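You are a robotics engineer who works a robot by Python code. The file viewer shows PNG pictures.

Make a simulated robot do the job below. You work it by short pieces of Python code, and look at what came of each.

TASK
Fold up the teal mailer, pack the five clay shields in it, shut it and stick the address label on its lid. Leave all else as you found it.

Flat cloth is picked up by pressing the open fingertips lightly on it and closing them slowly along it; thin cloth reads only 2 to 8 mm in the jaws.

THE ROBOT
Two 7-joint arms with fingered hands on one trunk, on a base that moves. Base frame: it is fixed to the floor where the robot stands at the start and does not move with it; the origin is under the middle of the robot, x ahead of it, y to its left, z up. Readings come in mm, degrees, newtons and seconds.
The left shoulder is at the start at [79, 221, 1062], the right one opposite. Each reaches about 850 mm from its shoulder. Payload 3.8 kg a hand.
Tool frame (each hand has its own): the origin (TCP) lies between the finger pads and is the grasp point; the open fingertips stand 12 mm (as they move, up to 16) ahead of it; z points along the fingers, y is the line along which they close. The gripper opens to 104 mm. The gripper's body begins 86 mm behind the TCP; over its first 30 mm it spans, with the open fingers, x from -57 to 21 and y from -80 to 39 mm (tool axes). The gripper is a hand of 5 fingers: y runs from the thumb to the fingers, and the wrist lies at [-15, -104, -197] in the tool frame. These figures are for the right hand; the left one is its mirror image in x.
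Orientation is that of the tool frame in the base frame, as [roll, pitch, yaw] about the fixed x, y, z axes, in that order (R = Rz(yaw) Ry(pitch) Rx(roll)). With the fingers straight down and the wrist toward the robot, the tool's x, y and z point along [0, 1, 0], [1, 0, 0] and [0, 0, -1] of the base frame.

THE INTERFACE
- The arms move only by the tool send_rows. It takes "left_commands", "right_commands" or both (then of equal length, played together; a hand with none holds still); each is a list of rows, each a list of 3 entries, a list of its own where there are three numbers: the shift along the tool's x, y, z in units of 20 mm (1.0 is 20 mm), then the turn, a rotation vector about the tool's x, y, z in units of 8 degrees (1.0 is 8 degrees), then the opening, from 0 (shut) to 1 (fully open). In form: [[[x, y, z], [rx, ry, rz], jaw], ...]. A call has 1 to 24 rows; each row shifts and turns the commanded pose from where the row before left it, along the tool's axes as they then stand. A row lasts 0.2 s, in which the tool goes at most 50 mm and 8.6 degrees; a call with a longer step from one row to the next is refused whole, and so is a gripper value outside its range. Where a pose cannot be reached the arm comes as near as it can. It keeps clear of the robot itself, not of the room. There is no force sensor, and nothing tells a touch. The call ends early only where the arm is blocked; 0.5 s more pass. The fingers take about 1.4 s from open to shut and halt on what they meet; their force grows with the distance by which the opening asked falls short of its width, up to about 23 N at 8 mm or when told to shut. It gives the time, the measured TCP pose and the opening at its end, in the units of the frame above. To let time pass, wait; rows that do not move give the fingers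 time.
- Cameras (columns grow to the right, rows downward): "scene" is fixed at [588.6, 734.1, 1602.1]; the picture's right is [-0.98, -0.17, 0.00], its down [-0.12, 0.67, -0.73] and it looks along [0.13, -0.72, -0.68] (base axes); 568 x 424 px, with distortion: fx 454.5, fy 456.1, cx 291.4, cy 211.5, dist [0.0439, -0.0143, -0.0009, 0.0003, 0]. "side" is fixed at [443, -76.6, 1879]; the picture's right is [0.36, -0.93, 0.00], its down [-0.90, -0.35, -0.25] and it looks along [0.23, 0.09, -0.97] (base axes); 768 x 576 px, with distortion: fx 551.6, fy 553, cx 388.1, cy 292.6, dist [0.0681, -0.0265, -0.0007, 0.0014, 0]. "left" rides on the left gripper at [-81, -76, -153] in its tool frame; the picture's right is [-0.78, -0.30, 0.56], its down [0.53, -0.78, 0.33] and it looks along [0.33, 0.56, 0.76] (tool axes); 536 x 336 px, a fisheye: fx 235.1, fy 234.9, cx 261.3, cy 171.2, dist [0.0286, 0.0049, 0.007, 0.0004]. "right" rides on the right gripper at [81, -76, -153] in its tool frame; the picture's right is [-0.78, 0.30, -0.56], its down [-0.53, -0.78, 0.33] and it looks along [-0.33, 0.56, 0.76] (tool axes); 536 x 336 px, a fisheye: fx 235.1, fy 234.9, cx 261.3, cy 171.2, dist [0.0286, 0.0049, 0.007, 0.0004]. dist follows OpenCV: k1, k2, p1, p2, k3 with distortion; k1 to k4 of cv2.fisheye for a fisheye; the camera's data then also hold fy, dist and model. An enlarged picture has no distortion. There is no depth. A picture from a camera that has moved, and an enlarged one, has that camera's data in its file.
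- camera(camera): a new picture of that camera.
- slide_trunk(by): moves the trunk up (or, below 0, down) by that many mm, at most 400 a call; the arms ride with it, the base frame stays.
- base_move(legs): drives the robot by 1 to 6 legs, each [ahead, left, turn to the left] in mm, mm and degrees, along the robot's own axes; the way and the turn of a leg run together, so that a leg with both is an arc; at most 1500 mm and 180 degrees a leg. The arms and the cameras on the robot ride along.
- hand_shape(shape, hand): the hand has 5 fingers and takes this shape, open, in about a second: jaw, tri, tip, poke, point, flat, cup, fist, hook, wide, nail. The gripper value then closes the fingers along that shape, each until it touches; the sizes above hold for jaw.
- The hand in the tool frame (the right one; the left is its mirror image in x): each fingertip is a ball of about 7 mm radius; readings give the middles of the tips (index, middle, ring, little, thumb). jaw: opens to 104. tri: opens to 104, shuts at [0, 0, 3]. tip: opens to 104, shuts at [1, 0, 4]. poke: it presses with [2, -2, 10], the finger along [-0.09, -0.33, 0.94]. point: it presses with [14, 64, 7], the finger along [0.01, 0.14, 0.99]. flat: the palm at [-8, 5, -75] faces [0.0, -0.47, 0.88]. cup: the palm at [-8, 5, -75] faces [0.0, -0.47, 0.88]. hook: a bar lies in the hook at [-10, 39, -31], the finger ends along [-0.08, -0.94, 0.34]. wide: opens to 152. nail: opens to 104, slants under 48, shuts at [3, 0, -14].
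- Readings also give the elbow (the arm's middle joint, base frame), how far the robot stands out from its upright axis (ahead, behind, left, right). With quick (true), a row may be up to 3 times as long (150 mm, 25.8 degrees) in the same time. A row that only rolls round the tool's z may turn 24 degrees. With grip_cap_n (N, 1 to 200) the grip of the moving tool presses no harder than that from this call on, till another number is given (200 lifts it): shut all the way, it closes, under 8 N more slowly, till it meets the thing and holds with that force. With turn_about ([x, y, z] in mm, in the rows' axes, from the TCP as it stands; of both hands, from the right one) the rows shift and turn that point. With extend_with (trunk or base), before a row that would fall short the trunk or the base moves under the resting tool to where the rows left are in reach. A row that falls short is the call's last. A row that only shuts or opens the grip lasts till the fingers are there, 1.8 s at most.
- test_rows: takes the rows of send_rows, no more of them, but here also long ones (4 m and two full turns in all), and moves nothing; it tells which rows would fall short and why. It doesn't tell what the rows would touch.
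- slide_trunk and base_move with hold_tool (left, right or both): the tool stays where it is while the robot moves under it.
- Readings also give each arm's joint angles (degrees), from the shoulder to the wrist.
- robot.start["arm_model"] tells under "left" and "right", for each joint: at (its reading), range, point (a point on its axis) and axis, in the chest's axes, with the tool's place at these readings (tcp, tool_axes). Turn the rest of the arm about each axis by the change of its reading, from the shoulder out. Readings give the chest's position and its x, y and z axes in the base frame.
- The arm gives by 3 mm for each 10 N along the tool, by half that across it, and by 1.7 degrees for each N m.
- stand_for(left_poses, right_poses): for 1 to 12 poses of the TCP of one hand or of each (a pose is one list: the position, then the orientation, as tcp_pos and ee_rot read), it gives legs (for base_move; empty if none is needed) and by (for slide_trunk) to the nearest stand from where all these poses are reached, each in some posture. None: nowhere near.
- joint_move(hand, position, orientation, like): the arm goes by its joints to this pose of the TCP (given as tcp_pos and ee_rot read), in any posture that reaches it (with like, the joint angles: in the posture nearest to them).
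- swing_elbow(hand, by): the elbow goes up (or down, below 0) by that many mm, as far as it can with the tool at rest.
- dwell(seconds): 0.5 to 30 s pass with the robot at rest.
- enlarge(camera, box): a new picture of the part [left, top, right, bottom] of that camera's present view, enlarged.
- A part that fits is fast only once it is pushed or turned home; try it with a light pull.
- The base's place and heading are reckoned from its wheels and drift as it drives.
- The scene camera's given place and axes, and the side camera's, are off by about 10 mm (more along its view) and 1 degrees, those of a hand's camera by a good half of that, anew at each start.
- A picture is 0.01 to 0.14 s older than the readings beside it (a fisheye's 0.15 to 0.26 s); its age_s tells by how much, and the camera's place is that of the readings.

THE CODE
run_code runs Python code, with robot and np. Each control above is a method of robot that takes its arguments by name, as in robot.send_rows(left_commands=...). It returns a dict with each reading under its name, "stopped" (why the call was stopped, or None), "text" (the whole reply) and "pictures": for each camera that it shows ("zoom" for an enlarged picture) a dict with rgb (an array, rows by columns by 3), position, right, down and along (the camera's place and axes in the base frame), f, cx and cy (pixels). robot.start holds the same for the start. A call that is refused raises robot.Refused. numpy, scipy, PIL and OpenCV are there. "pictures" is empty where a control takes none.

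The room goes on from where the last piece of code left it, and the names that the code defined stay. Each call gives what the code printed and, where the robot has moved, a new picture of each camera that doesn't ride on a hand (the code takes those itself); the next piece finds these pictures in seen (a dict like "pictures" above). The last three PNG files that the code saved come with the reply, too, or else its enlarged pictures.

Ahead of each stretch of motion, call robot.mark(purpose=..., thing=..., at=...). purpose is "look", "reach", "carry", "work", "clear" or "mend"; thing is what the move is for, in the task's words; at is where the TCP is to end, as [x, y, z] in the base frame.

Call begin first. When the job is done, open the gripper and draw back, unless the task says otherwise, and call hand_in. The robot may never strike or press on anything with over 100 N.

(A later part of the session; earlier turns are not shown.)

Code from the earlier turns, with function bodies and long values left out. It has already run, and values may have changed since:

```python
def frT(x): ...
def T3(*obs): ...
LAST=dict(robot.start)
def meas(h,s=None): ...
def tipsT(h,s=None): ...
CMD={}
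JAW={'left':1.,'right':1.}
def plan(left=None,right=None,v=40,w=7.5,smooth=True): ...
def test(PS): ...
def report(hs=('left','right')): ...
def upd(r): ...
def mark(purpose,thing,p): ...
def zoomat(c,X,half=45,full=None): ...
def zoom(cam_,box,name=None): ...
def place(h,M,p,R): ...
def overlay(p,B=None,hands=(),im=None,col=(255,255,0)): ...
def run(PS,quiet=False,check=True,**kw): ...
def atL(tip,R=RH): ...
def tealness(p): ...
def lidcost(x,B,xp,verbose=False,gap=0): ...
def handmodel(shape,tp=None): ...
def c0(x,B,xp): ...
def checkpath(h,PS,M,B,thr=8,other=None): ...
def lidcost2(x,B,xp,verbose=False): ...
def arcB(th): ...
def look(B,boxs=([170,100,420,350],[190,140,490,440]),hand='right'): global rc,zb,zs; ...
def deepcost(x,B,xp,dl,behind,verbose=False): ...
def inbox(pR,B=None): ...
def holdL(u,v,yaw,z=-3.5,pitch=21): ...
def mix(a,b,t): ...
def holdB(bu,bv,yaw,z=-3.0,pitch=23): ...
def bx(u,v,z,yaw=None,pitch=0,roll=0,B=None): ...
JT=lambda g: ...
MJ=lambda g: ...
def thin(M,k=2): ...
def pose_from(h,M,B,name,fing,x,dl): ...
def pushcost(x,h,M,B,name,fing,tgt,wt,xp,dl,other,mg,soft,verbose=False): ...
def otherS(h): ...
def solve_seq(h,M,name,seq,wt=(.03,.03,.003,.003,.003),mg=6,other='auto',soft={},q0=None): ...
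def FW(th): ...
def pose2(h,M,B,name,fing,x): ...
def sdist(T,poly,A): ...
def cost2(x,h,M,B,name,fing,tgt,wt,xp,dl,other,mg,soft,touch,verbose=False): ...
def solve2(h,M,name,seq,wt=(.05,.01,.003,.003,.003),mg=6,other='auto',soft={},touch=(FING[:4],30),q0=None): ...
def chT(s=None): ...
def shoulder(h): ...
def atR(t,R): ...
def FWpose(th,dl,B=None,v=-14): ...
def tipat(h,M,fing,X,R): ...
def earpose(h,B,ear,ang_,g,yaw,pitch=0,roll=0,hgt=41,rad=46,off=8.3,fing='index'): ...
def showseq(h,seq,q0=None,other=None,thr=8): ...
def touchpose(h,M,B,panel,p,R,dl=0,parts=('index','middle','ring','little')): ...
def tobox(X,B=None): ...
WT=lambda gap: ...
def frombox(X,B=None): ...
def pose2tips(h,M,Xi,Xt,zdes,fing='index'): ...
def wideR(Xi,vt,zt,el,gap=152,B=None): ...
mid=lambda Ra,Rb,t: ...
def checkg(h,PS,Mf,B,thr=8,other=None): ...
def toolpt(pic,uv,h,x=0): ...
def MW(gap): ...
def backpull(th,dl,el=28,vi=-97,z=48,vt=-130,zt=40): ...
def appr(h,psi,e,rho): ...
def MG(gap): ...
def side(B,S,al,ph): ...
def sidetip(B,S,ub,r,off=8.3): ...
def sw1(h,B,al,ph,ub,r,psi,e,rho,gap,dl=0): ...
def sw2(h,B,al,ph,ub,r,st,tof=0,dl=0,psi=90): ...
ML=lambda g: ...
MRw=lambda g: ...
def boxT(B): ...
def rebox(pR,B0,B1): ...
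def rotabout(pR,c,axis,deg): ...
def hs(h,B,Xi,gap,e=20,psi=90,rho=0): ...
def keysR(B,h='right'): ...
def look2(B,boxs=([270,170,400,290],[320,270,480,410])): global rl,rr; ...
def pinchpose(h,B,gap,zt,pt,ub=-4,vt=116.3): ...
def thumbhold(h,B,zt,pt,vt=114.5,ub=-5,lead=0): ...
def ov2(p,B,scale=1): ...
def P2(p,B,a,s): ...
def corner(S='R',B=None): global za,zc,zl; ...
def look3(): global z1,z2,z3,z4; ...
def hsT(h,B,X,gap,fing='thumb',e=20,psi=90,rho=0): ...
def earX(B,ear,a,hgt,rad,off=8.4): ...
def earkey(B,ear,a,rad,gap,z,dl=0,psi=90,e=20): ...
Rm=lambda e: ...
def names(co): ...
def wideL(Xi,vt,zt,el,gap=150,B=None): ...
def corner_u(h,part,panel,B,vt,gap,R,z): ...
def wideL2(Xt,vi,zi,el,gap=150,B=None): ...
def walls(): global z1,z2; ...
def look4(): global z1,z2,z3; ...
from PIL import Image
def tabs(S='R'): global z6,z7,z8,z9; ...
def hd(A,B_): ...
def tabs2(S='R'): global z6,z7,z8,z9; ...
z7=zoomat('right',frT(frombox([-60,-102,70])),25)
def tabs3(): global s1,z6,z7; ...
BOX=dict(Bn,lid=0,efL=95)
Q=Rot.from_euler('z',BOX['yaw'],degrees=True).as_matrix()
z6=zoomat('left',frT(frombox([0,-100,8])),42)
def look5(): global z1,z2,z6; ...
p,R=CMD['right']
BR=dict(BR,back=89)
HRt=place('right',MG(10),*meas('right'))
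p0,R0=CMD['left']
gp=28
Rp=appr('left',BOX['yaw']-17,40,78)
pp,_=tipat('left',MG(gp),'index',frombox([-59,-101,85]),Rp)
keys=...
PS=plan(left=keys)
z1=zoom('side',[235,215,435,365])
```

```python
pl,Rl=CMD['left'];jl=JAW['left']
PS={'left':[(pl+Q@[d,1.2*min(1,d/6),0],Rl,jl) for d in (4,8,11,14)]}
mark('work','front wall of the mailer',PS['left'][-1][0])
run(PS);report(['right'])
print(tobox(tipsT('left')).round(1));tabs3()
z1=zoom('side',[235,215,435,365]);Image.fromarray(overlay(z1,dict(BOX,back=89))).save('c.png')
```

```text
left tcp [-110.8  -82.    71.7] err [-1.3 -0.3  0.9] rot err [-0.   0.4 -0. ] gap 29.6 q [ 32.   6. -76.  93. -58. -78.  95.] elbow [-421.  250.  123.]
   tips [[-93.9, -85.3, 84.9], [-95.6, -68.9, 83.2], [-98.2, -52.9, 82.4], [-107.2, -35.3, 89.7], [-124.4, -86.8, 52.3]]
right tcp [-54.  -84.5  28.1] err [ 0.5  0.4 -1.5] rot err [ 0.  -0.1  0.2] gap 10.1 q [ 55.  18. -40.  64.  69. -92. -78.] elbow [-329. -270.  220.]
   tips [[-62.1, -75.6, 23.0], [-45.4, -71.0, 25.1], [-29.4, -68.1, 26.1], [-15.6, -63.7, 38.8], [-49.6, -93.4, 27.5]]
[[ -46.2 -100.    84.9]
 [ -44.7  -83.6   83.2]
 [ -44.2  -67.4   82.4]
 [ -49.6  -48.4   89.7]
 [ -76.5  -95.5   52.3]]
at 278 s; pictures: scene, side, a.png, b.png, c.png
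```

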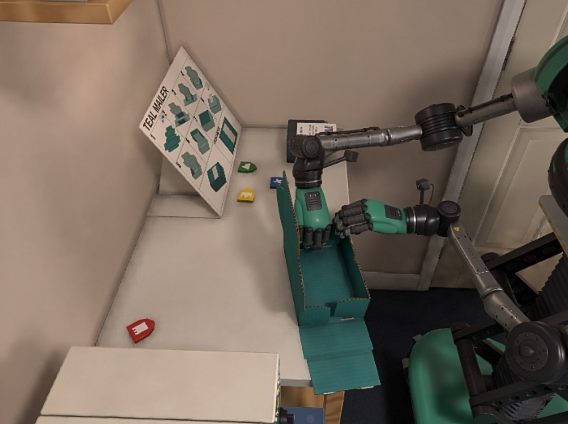

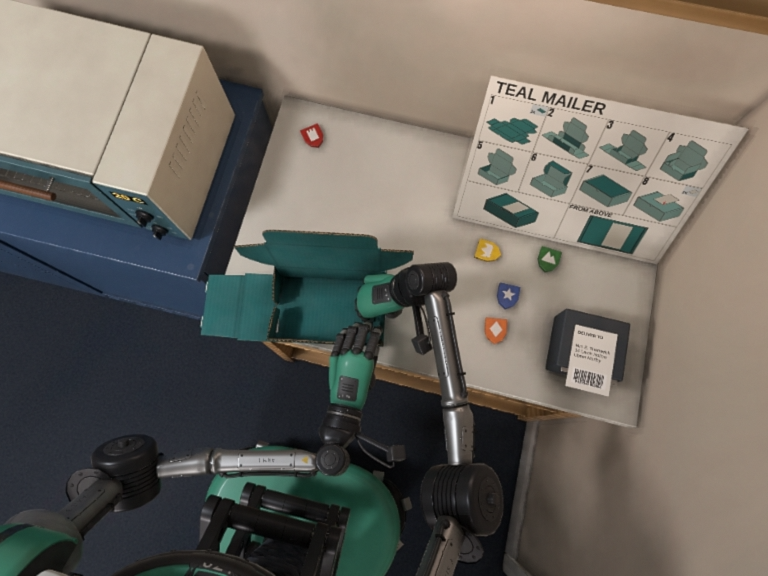

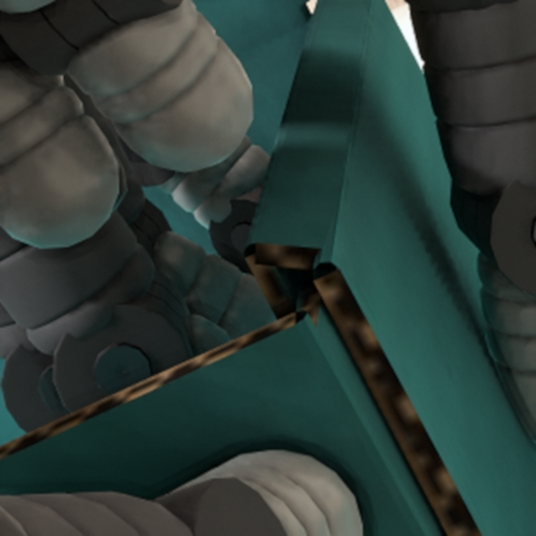

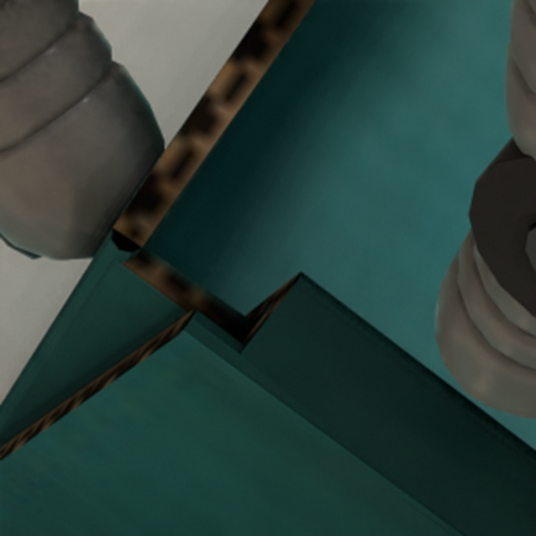

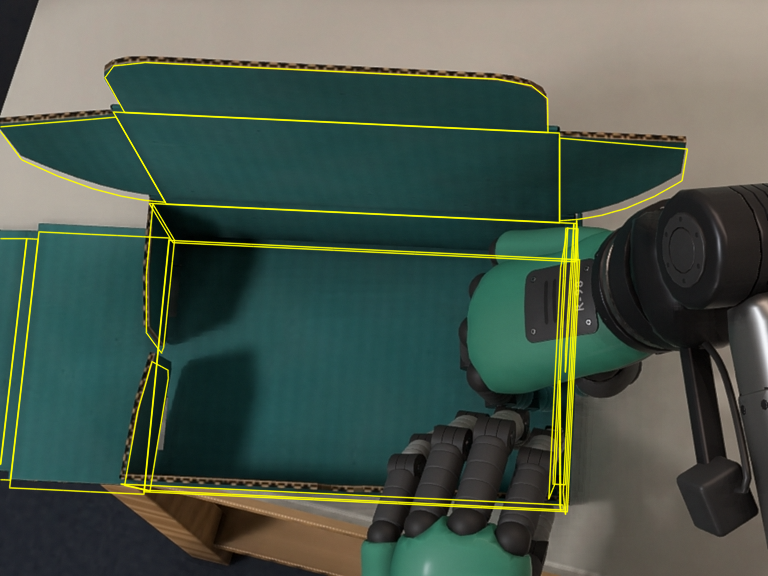

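```python
pl,Rl=CMD['left'];jl=JAW['left'];p,R=CMD['right']
run({'right':[(p,R,JAW['right'])]},quiet=True,grip_cap_n=6.5)
PS={'left':[(pl+Q@[d,-d/3,-d/3],Rl,jl) for d in (1.5,3)]}
run(PS);report(['right'])
print(tobox(tipsT('left')).round(1));tabs3()
z1=zoom('side',[235,215,435,365]);Image.fromarray(overlay(z1,dict(BOX,back=89))).save('a.png')
```

```text
left tcp [-107.9  -83.3   71.8] err [-1.6 -1.2  2. ] rot err [-0.   0.4 -0. ] gap 29.0 q [ 32.   6. -76.  92. -58. -77.  95.] elbow [-423.  249.  125.]
   tips [[-91.0, -86.7, 85.0], [-92.8, -70.3, 83.3], [-95.4, -54.3, 82.5], [-104.4, -36.7, 89.8], [-120.5, -86.8, 52.2]]
right tcp [-53.4 -84.2  29.9] err [1.1 0.7 0.3] rot err [ 0.2 -0.4  0.2] gap 9.0 q [ 55.  18. -40.  64.  69. -92. -78.] elbow [-329. -270.  220.]
   tips [[-61.5, -75.3, 24.8], [-44.7, -70.7, 27.0], [-28.2, -68.9, 29.0], [-15.0, -63.4, 40.8], [-48.3, -93.0, 29.1]]
[[ -43.6 -101.9   85. ]
 [ -42.2  -85.5   83.3]
 [ -41.6  -69.3   82.5]
 [ -47.   -50.3   89.8]
 [ -72.6  -96.2   52.2]]
at 279 s; pictures: scene, side, b.png, c.png, a.png
```

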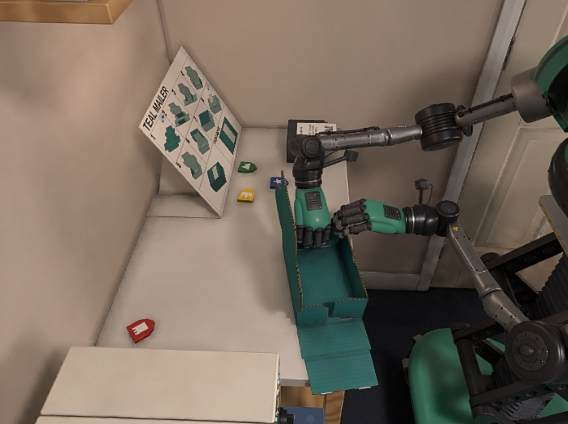

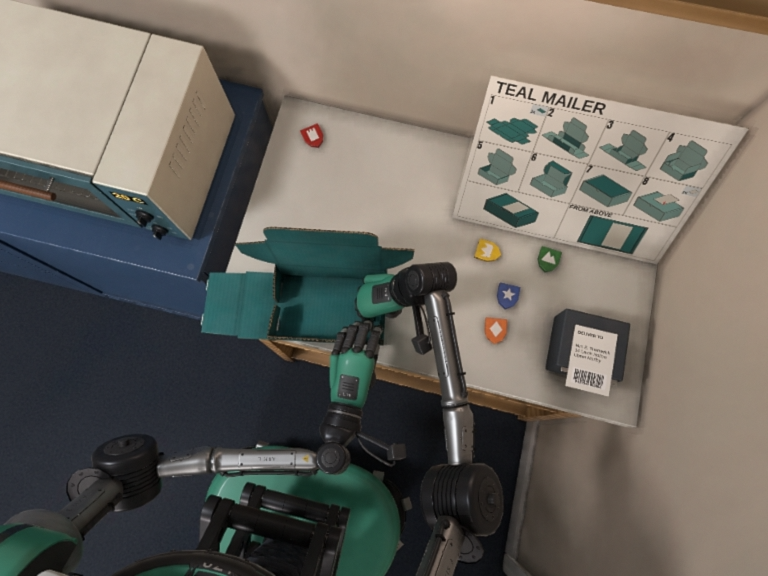

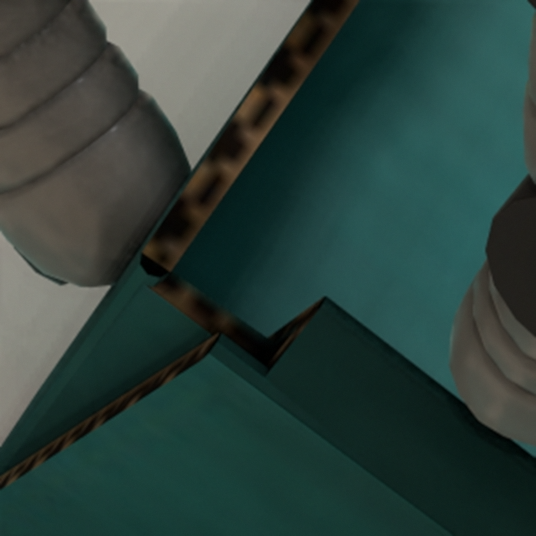

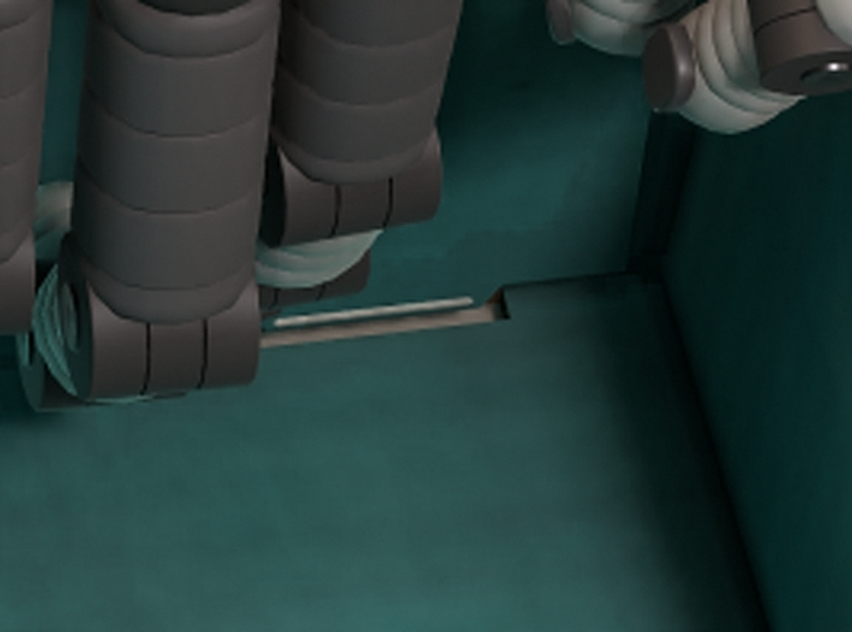

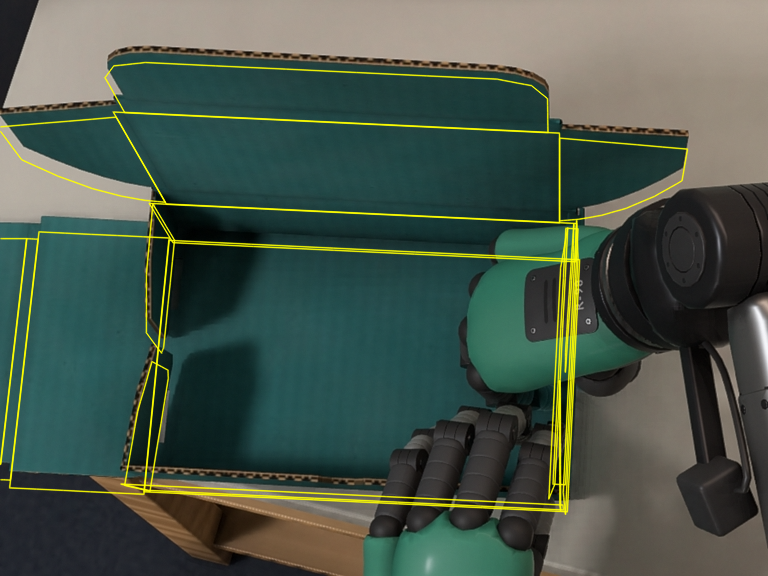

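```python
pl,Rl=CMD['left']
PS={'left':[(pl+Q@d,Rl,g/152) for d,g in (([-1,0,-3.5],28),([-1.5,0,-7],24),([-1,0,-7],18),([0,0,-5.5],13),([0,0,-5],10),([0,0,-5],10),([0,0,-5],10))]}
run(PS);report(['right'])
print(tobox(tipsT('left')).round(1),LAST['left_fingertips']);tabs3()
z1=zoom('side',[235,215,435,365]);Image.fromarray(overlay(z1,dict(BOX,back=89))).save('a.png')
```

```text
left tcp [-108.3  -83.6   66.1] err [-2.  -1.5  1.3] rot err [-0.2  0.3 -0.2] gap 26.9 q [ 32.   6. -76.  92. -59. -77.  96.] elbow [-420.  248.  128.]
   tips [[-94.2, -87.7, 78.8], [-93.2, -69.5, 77.1], [-98.4, -55.0, 73.6], [-106.7, -38.0, 80.3], [-119.1, -87.7, 50.6]]
right tcp [-53.5 -84.4  29.8] err [1.  0.4 0.2] rot err [ 0.1 -0.4  0.2] gap 8.2 q [ 55.  18. -40.  64.  69. -92. -78.] elbow [-329. -270.  220.]
   tips [[-61.6, -75.6, 24.6], [-45.3, -72.1, 26.9], [-28.3, -69.1, 28.9], [-15.1, -63.7, 40.7], [-49.0, -94.0, 28.7]]
[[ -46.9 -102.3   78.8]
 [ -42.4  -84.6   77.1]
 [ -44.7  -69.4   73.6]
 [ -49.5  -51.1   80.3]
 [ -71.3  -97.4   50.6]] [[-6.6, 18.1, 2.9], [11.6, 20.1, 3.2], [26.6, 16.2, 0.3], [42.6, 18.3, -11.7], [-1.2, -19.1, 2.2]]
at 281 s; pictures: scene, side, b.png, c.png, a.png
```

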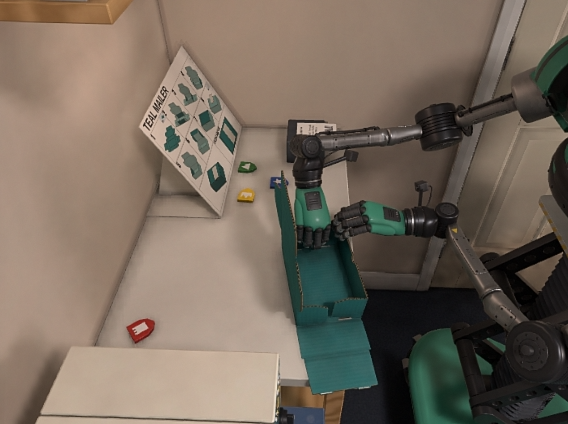

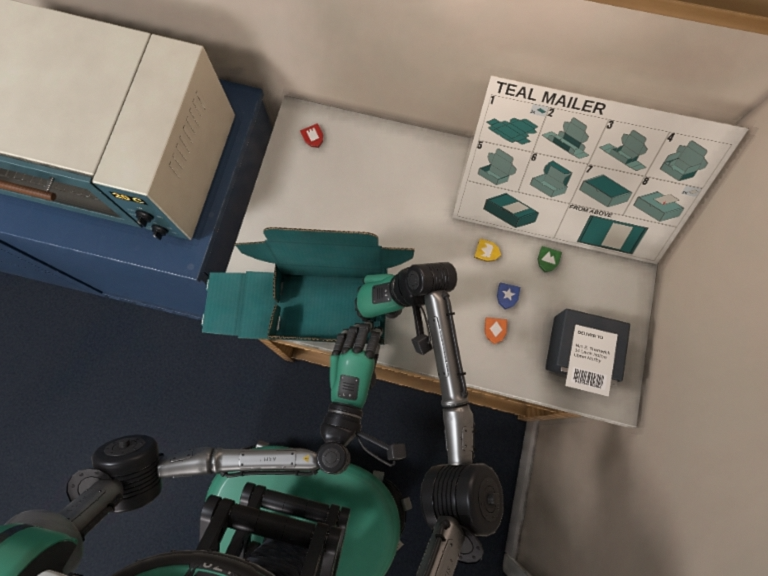

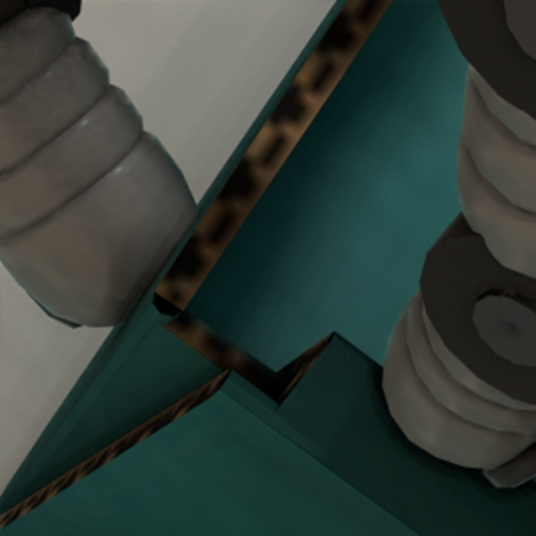

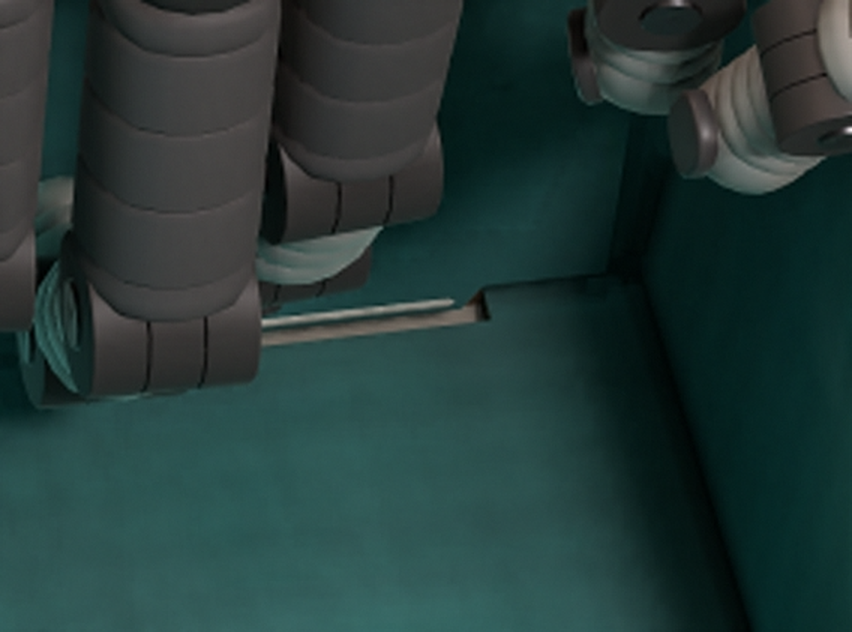

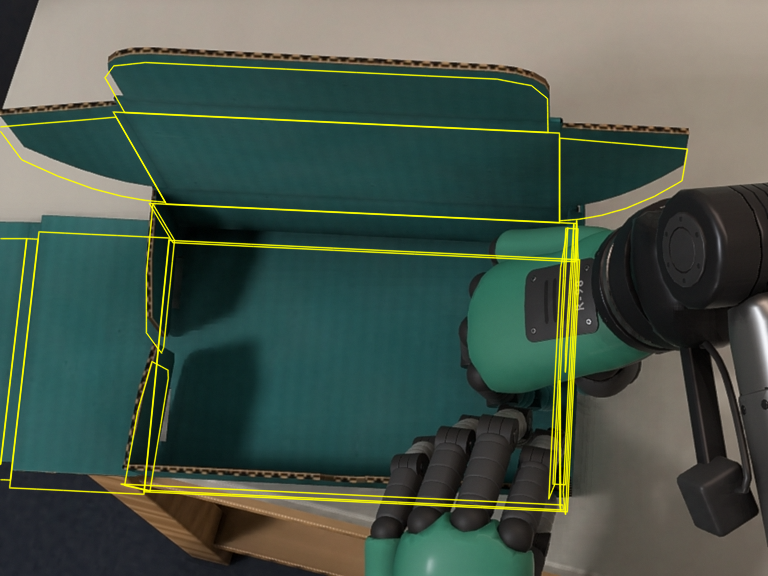

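```python
p,R=CMD['right']
run({'right':[(p,R,10/152)]*2},grip_cap_n=24);report(['left'])
print(tobox(tipsT('left')).round(1),LAST['left_fingertips']);tabs3()
z1=zoom('side',[235,215,435,365]);Image.fromarray(overlay(z1,dict(BOX,back=89))).save('a.png')
```

```text
right tcp [-55.  -83.4  28.2] err [-0.5  1.4 -1.4] rot err [ 0.2 -0.1  0.3] gap 10.0 q [ 55.  18. -40.  64.  69. -92. -78.] elbow [-326. -269.  217.]
   tips [[-64.0, -72.5, 22.7], [-46.7, -69.5, 24.7], [-29.8, -66.4, 26.9], [-17.1, -61.8, 39.4], [-48.5, -95.0, 27.4]]
left tcp [-106.4  -82.8   66.4] err [-0.1 -0.7  1.6] rot err [-0.1  0.2 -0.1] gap 22.2 q [ 32.   6. -76.  91. -59. -77.  96.] elbow [-421.  250.  128.]
   tips [[-91.4, -87.0, 77.4], [-92.6, -70.2, 76.5], [-98.1, -54.0, 72.2], [-106.7, -37.5, 78.5], [-115.8, -85.9, 52.0]]
[[ -44.  -102.1   77.4]
 [ -42.   -85.4   76.5]
 [ -44.2  -68.5   72.2]
 [ -49.5  -50.6   78.5]
 [ -67.8  -96.3   52. ]] [[-6.4, 17.4, 4.7], [10.4, 18.3, 3.0], [27.2, 13.9, 0.3], [42.7, 15.4, -11.7], [-0.4, -17.3, 2.4]]
at 282 s; pictures: scene, side, b.png, c.png, a.png
```

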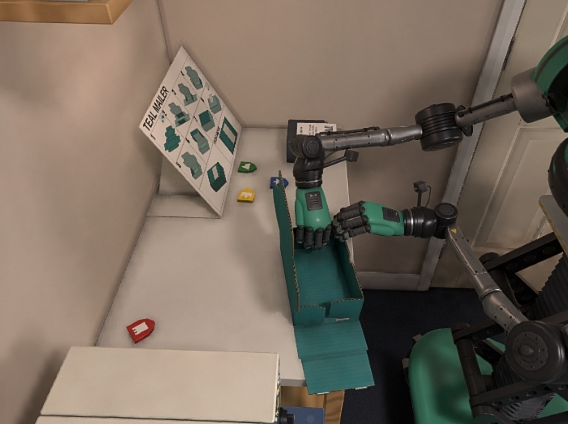

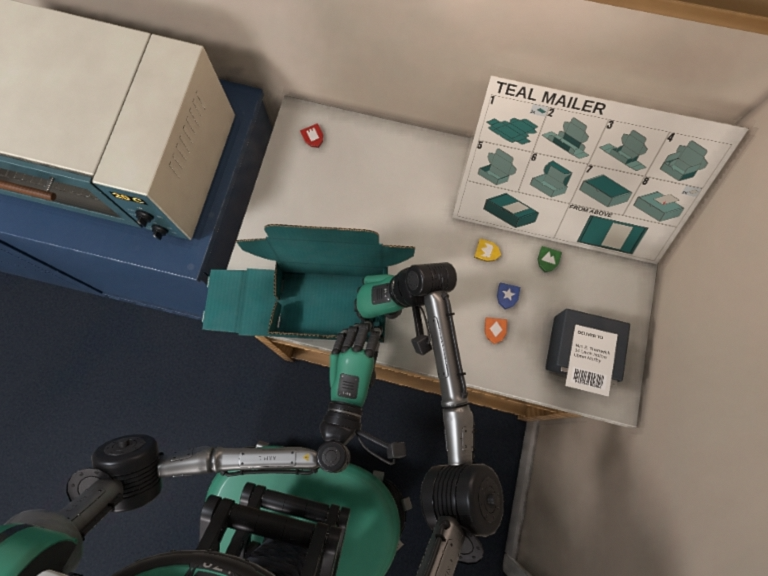

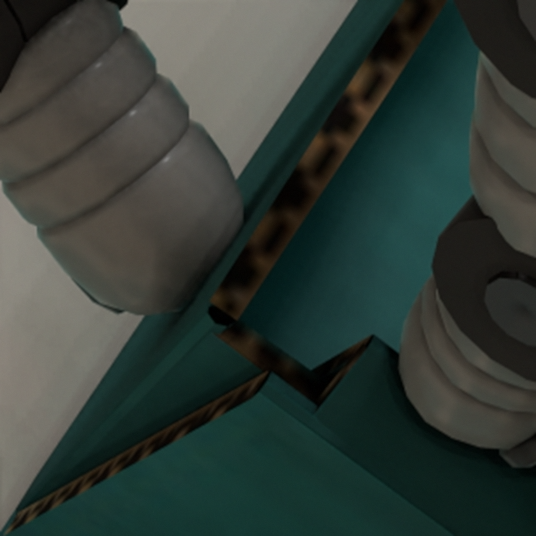

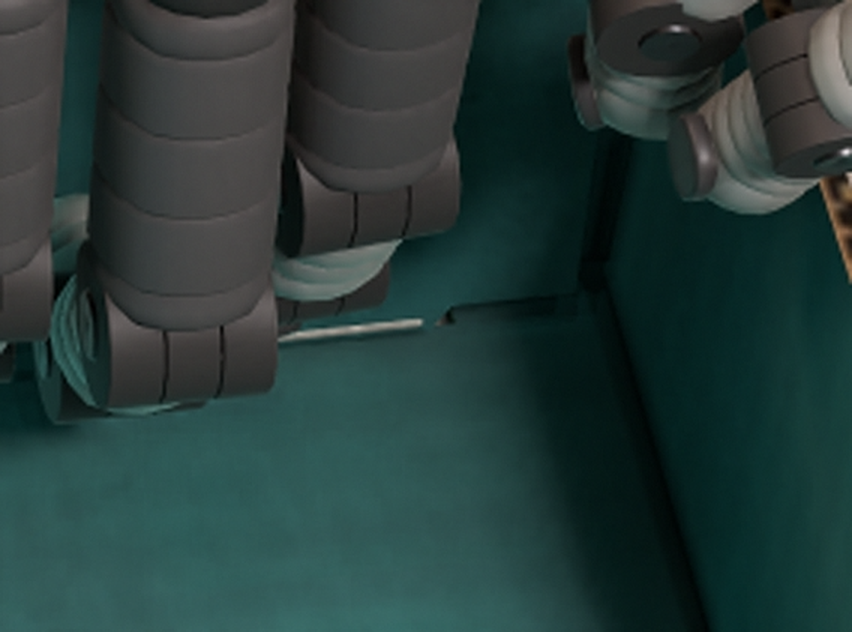

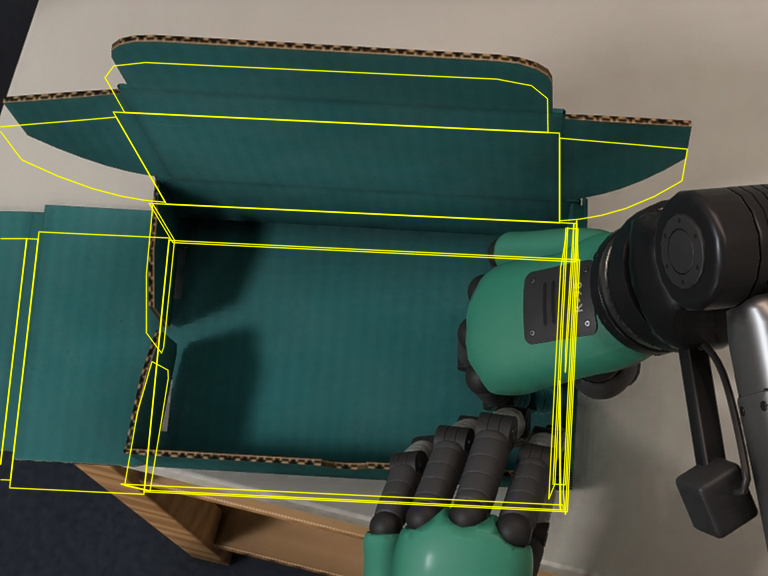

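```python
r=upd(robot.dwell(seconds=0.5));report(['left','right']);tabs3()
z1=zoom('side',[235,215,435,365]);Image.fromarray(overlay(z1,dict(BOX,back=89))).save('c.png')
```

```text
left tcp [-106.3  -82.5   66.6] err [ 0.  -0.4  1.8] rot err [-0.1 -0.   0. ] gap 19.7 q [ 32.   6. -76.  91. -59. -77.  96.] elbow [-421.  246.  127.]
   tips [[-92.0, -86.3, 77.5], [-93.3, -70.0, 74.6], [-99.6, -54.4, 71.1], [-107.7, -36.1, 77.8], [-115.7, -86.2, 53.8]]
right tcp [-54.9 -83.8  27.9] err [-0.4  1.1 -1.7] rot err [ 0.1 -0.1  0.3] gap 10.6 q [ 55.  18. -40.  64.  69. -92. -78.] elbow [-326. -269.  217.]
   tips [[-63.5, -73.6, 22.0], [-46.9, -70.2, 23.8], [-29.8, -66.7, 26.5], [-17.0, -62.1, 39.0], [-50.1, -94.9, 26.9]]
at 283 s; pictures: scene, side, a.png, b.png, c.png
```

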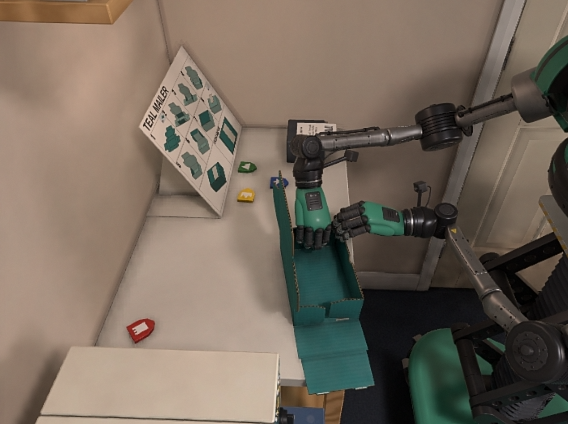

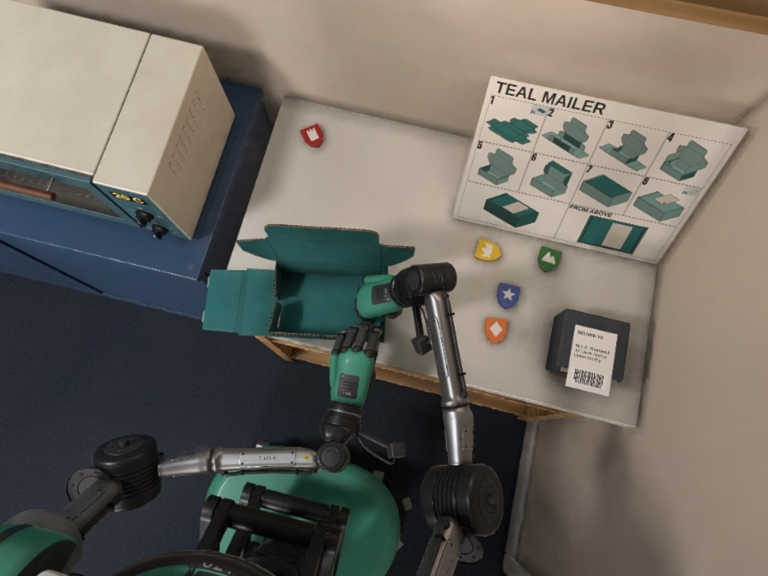

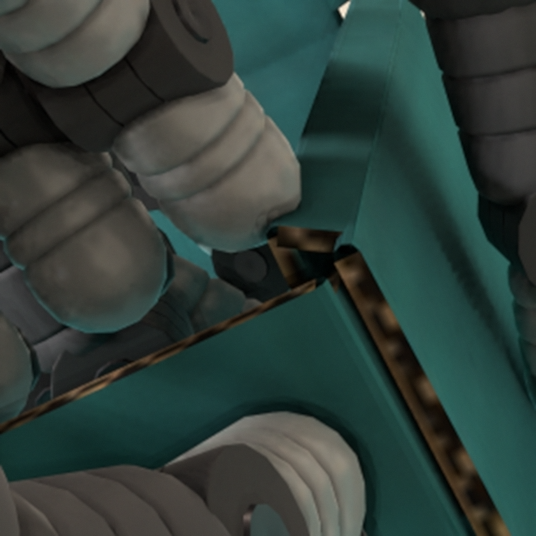

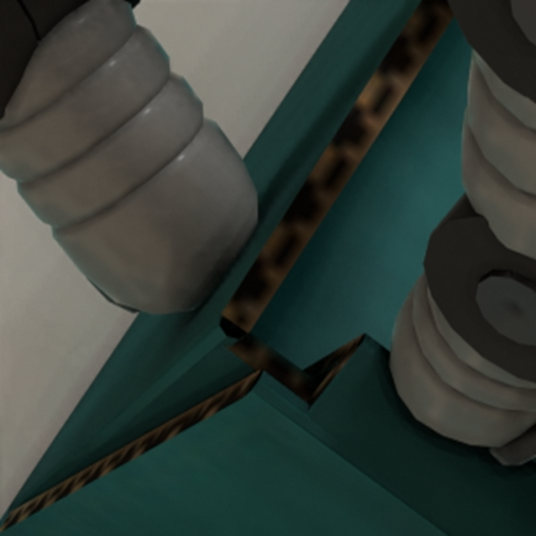

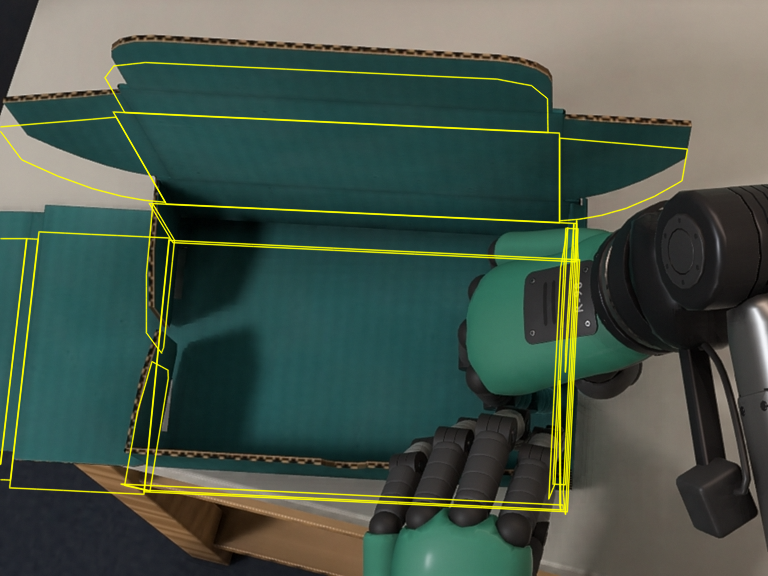

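```python
for n,a,b in [('A',(279,226),(365,334)),('B',(338,232),(307,410))]:
    X,e=T3((z6,*a),(z7,*b));print(n,tobox(X).round(1),np.round(e,1))
print(tobox(tipsT('left'))[0].round(1))
pl,Rl=CMD['left'];p,R=CMD['right'];jl=JAW['left']
L=[([0,0,0],10),([0,0,0],10),([0,-0.3,-1],10),([0,-0.6,-4.5],24),([0,-0.8,-8],24),([0,-0.8,-11],24),([0,-0.8,-13.5],24),([0,-0.8,-13.5],24)]
PS={'left':[(pl+Q@d,Rl,g/152) for d,g in L],'right':[(p+[0,0,-0.6*max(0,i-3)],R,6/152) for i in range(len(L))]}
mark('work','top of the right double wall',PS['left'][-1][0])
run(PS);print(tobox(tipsT('left'))[0].round(1));tabs3()
```

```text
A [[ -51.8 -103.    71.9]] [0.3 0.3]
B [[ -51.9 -108.3   68.7]] [0.4 0.4]
[ -44.6 -101.3   77.5]
left tcp [-108.7  -82.6   59.6] err [-2.5  0.3  8.3] rot err [-0.4 -1.  -0.3] gap 25.4 q [ 32.   6. -76.  90. -61. -76.  98.] elbow [-425.  247.  125.]
   tips [[-89.5, -85.6, 74.8], [-95.7, -68.6, 70.0], [-100.5, -54.3, 65.5], [-110.3, -37.2, 71.2], [-118.1, -85.9, 44.5]]
right tcp [-55.  -85.1  27.3] err [-0.5 -0.2  0.1] rot err [ 0.1 -0.4  0.1] gap 9.1 q [ 55.  18. -40.  64.  69. -92. -78.] elbow [-329. -270.  218.]
   tips [[-63.3, -77.6, 22.5], [-47.7, -72.0, 22.2], [-30.9, -69.8, 25.7], [-17.3, -63.3, 38.7], [-50.8, -94.5, 26.6]]
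[ -41.9 -101.1   74.8]
at 285 s; pictures: scene, side, a.png, b.png, c.png
```

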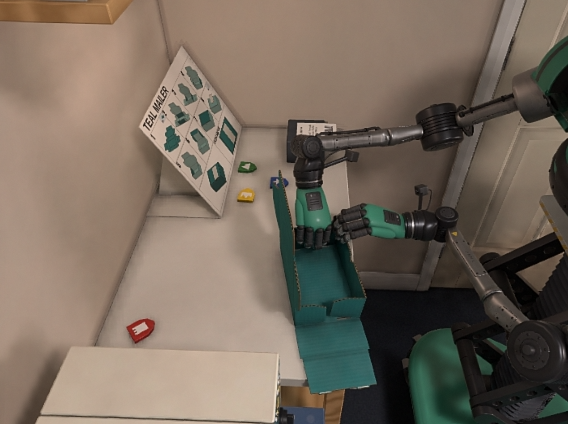

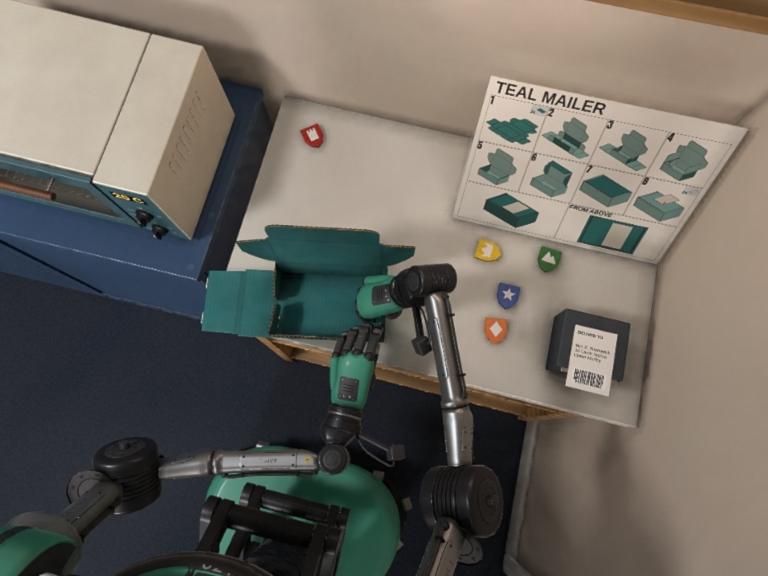

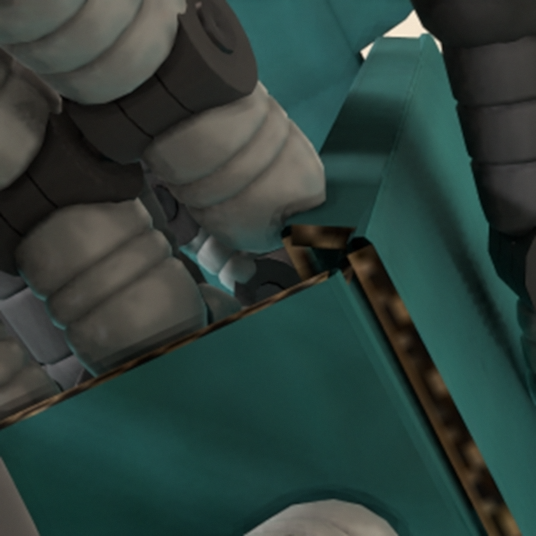

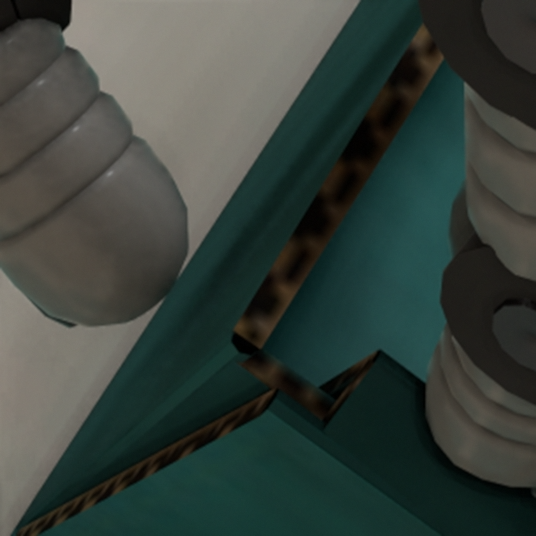

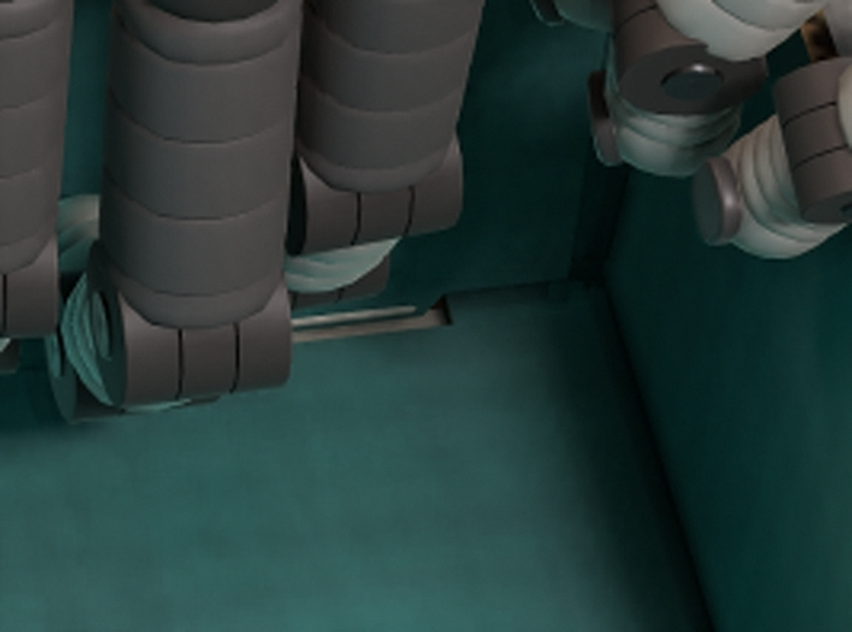

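```python
print(LAST['left_fingertips'],LAST['right_fingertips'])
for n,a,b in [('A',(292,226),(380,350)),('B',(354,228),(323,428)),('outer',(372,246),(268,405)),('front',(333,276),(233,335))]:
    X,e=T3((z6,*a),(z7,*b));print(n,tobox(X).round(1),np.round(e,1))
za=zoomat('left',frT(frombox([-50,-80,65])),50);Image.fromarray(za['rgb']).resize((800,800),Image.LANCZOS).save('a.png')
zc=zoomat('scene',frT(frombox([-45,-80,65])),22);Image.fromarray(zc['rgb']).resize((1136,842),Image.LANCZOS).save('b.png')
zd=zoomat('right',frT(frombox([70,-104,68])),25);Image.fromarray(zd['rgb']).resize((700,700),Image.LANCZOS).save('c.png')
```

```text
[[-6.0, 23.3, 5.6], [11.7, 18.2, 2.3], [26.7, 13.8, 0.2], [42.9, 14.4, -12.4], [-0.5, -17.9, 2.5]] [[6.3, 9.8, 3.4], [-10.2, 11.5, 3.6], [-27.1, 9.1, 0.5], [-42.0, 10.2, -12.7], [-1.8, -10.0, 2.1]]
A [[ -50.7 -103.4   71.4]] [0.7 0.7]
B [[ -50.6 -109.2   68.5]] [0.1 0.1]
outer [[ -54.7 -110.2   67.1]] [0.6 0.6]
front [[ -59.5 -106.9   66.9]] [0.2 0.2]
at 285 s; pictures: a.png, b.png, c.png
```

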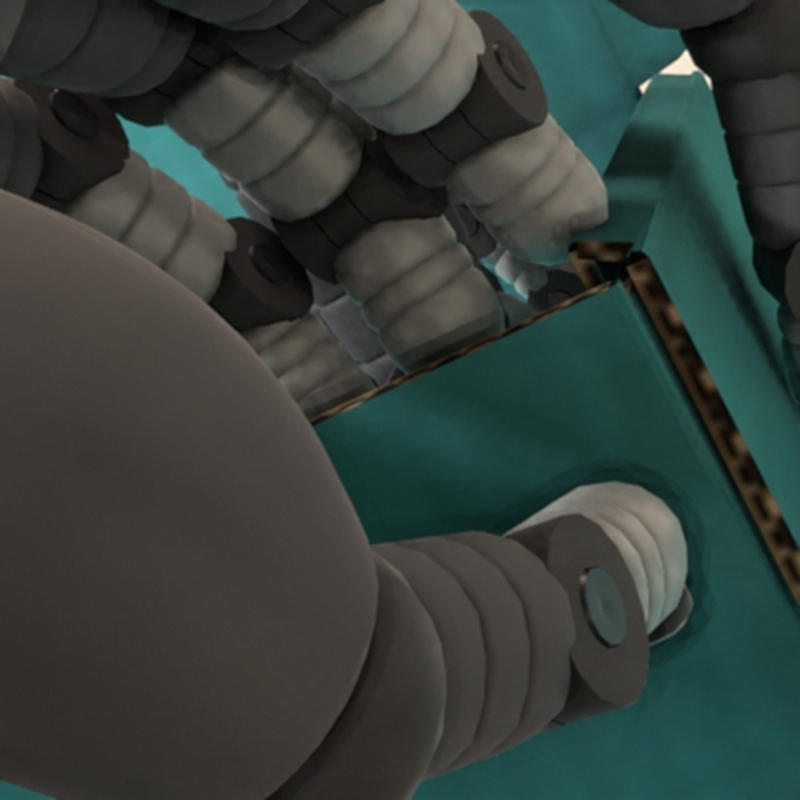

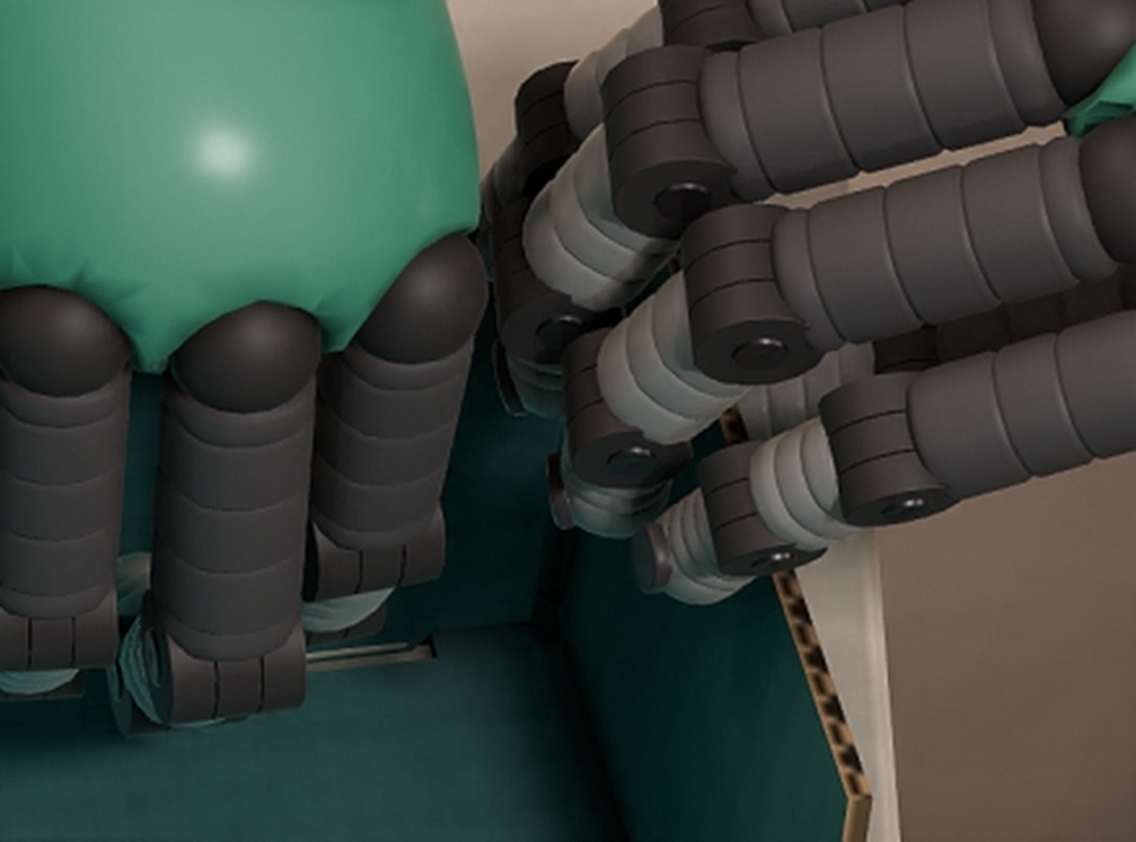

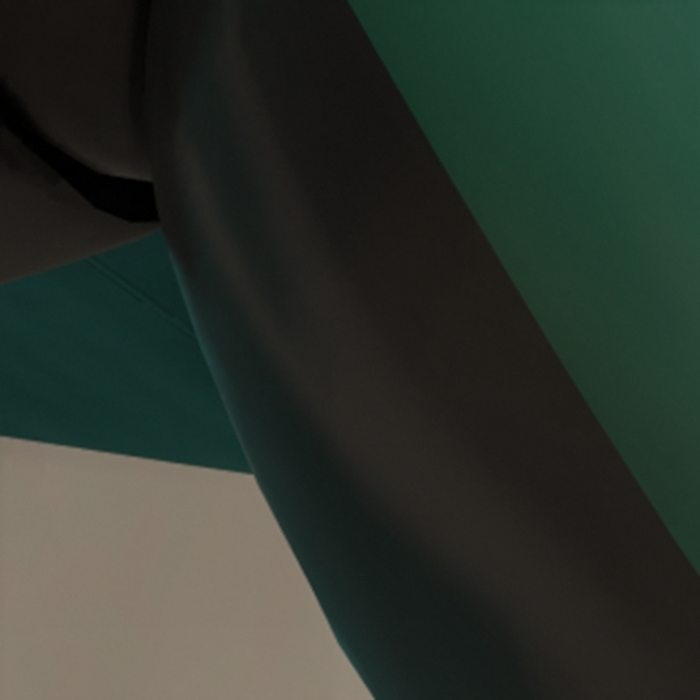

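```python
pl,Rl=CMD['left'];p,R=CMD['right'];jl=JAW['left']
PS={'left':[(pl+Q@[0,-0.4*i,-0.6*i],Rl,jl) for i in (1,2,3,3)],'right':[(p+Q@[0,-0.3*i,-0.3*i],R,9.2/152) for i in (1,2,3,3)]}
run(PS);print(tobox(tipsT('left'))[0].round(1),LAST['left_fingertips'][0]);tabs3()
```

```text
left tcp [-107.9  -83.3   60.8] err [-2.   0.7 11.3] rot err [-0.5 -1.3  0.1] gap 23.9 q [ 32.   5. -76.  89. -61. -76.  99.] elbow [-426.  243.  127.]
   tips [[-91.1, -86.8, 75.8], [-95.0, -69.3, 71.3], [-99.9, -55.0, 66.7], [-109.8, -37.9, 72.3], [-117.0, -87.1, 46.4]]
right tcp [-55.2 -84.5  24.1] err [-0.9  1.2 -2.2] rot err [ 0.  -0.2  0.2] gap 9.4 q [ 55.  18. -40.  63.  69. -91. -78.] elbow [-331. -272.  218.]
   tips [[-63.8, -75.9, 20.0], [-47.5, -73.2, 19.1], [-31.3, -68.9, 21.8], [-17.5, -62.7, 35.4], [-50.4, -95.8, 22.6]]
[ -43.7 -102.    75.8] [-6.5, 21.5, 4.0]
at 287 s; pictures: scene, side, a.png, b.png, c.png
```

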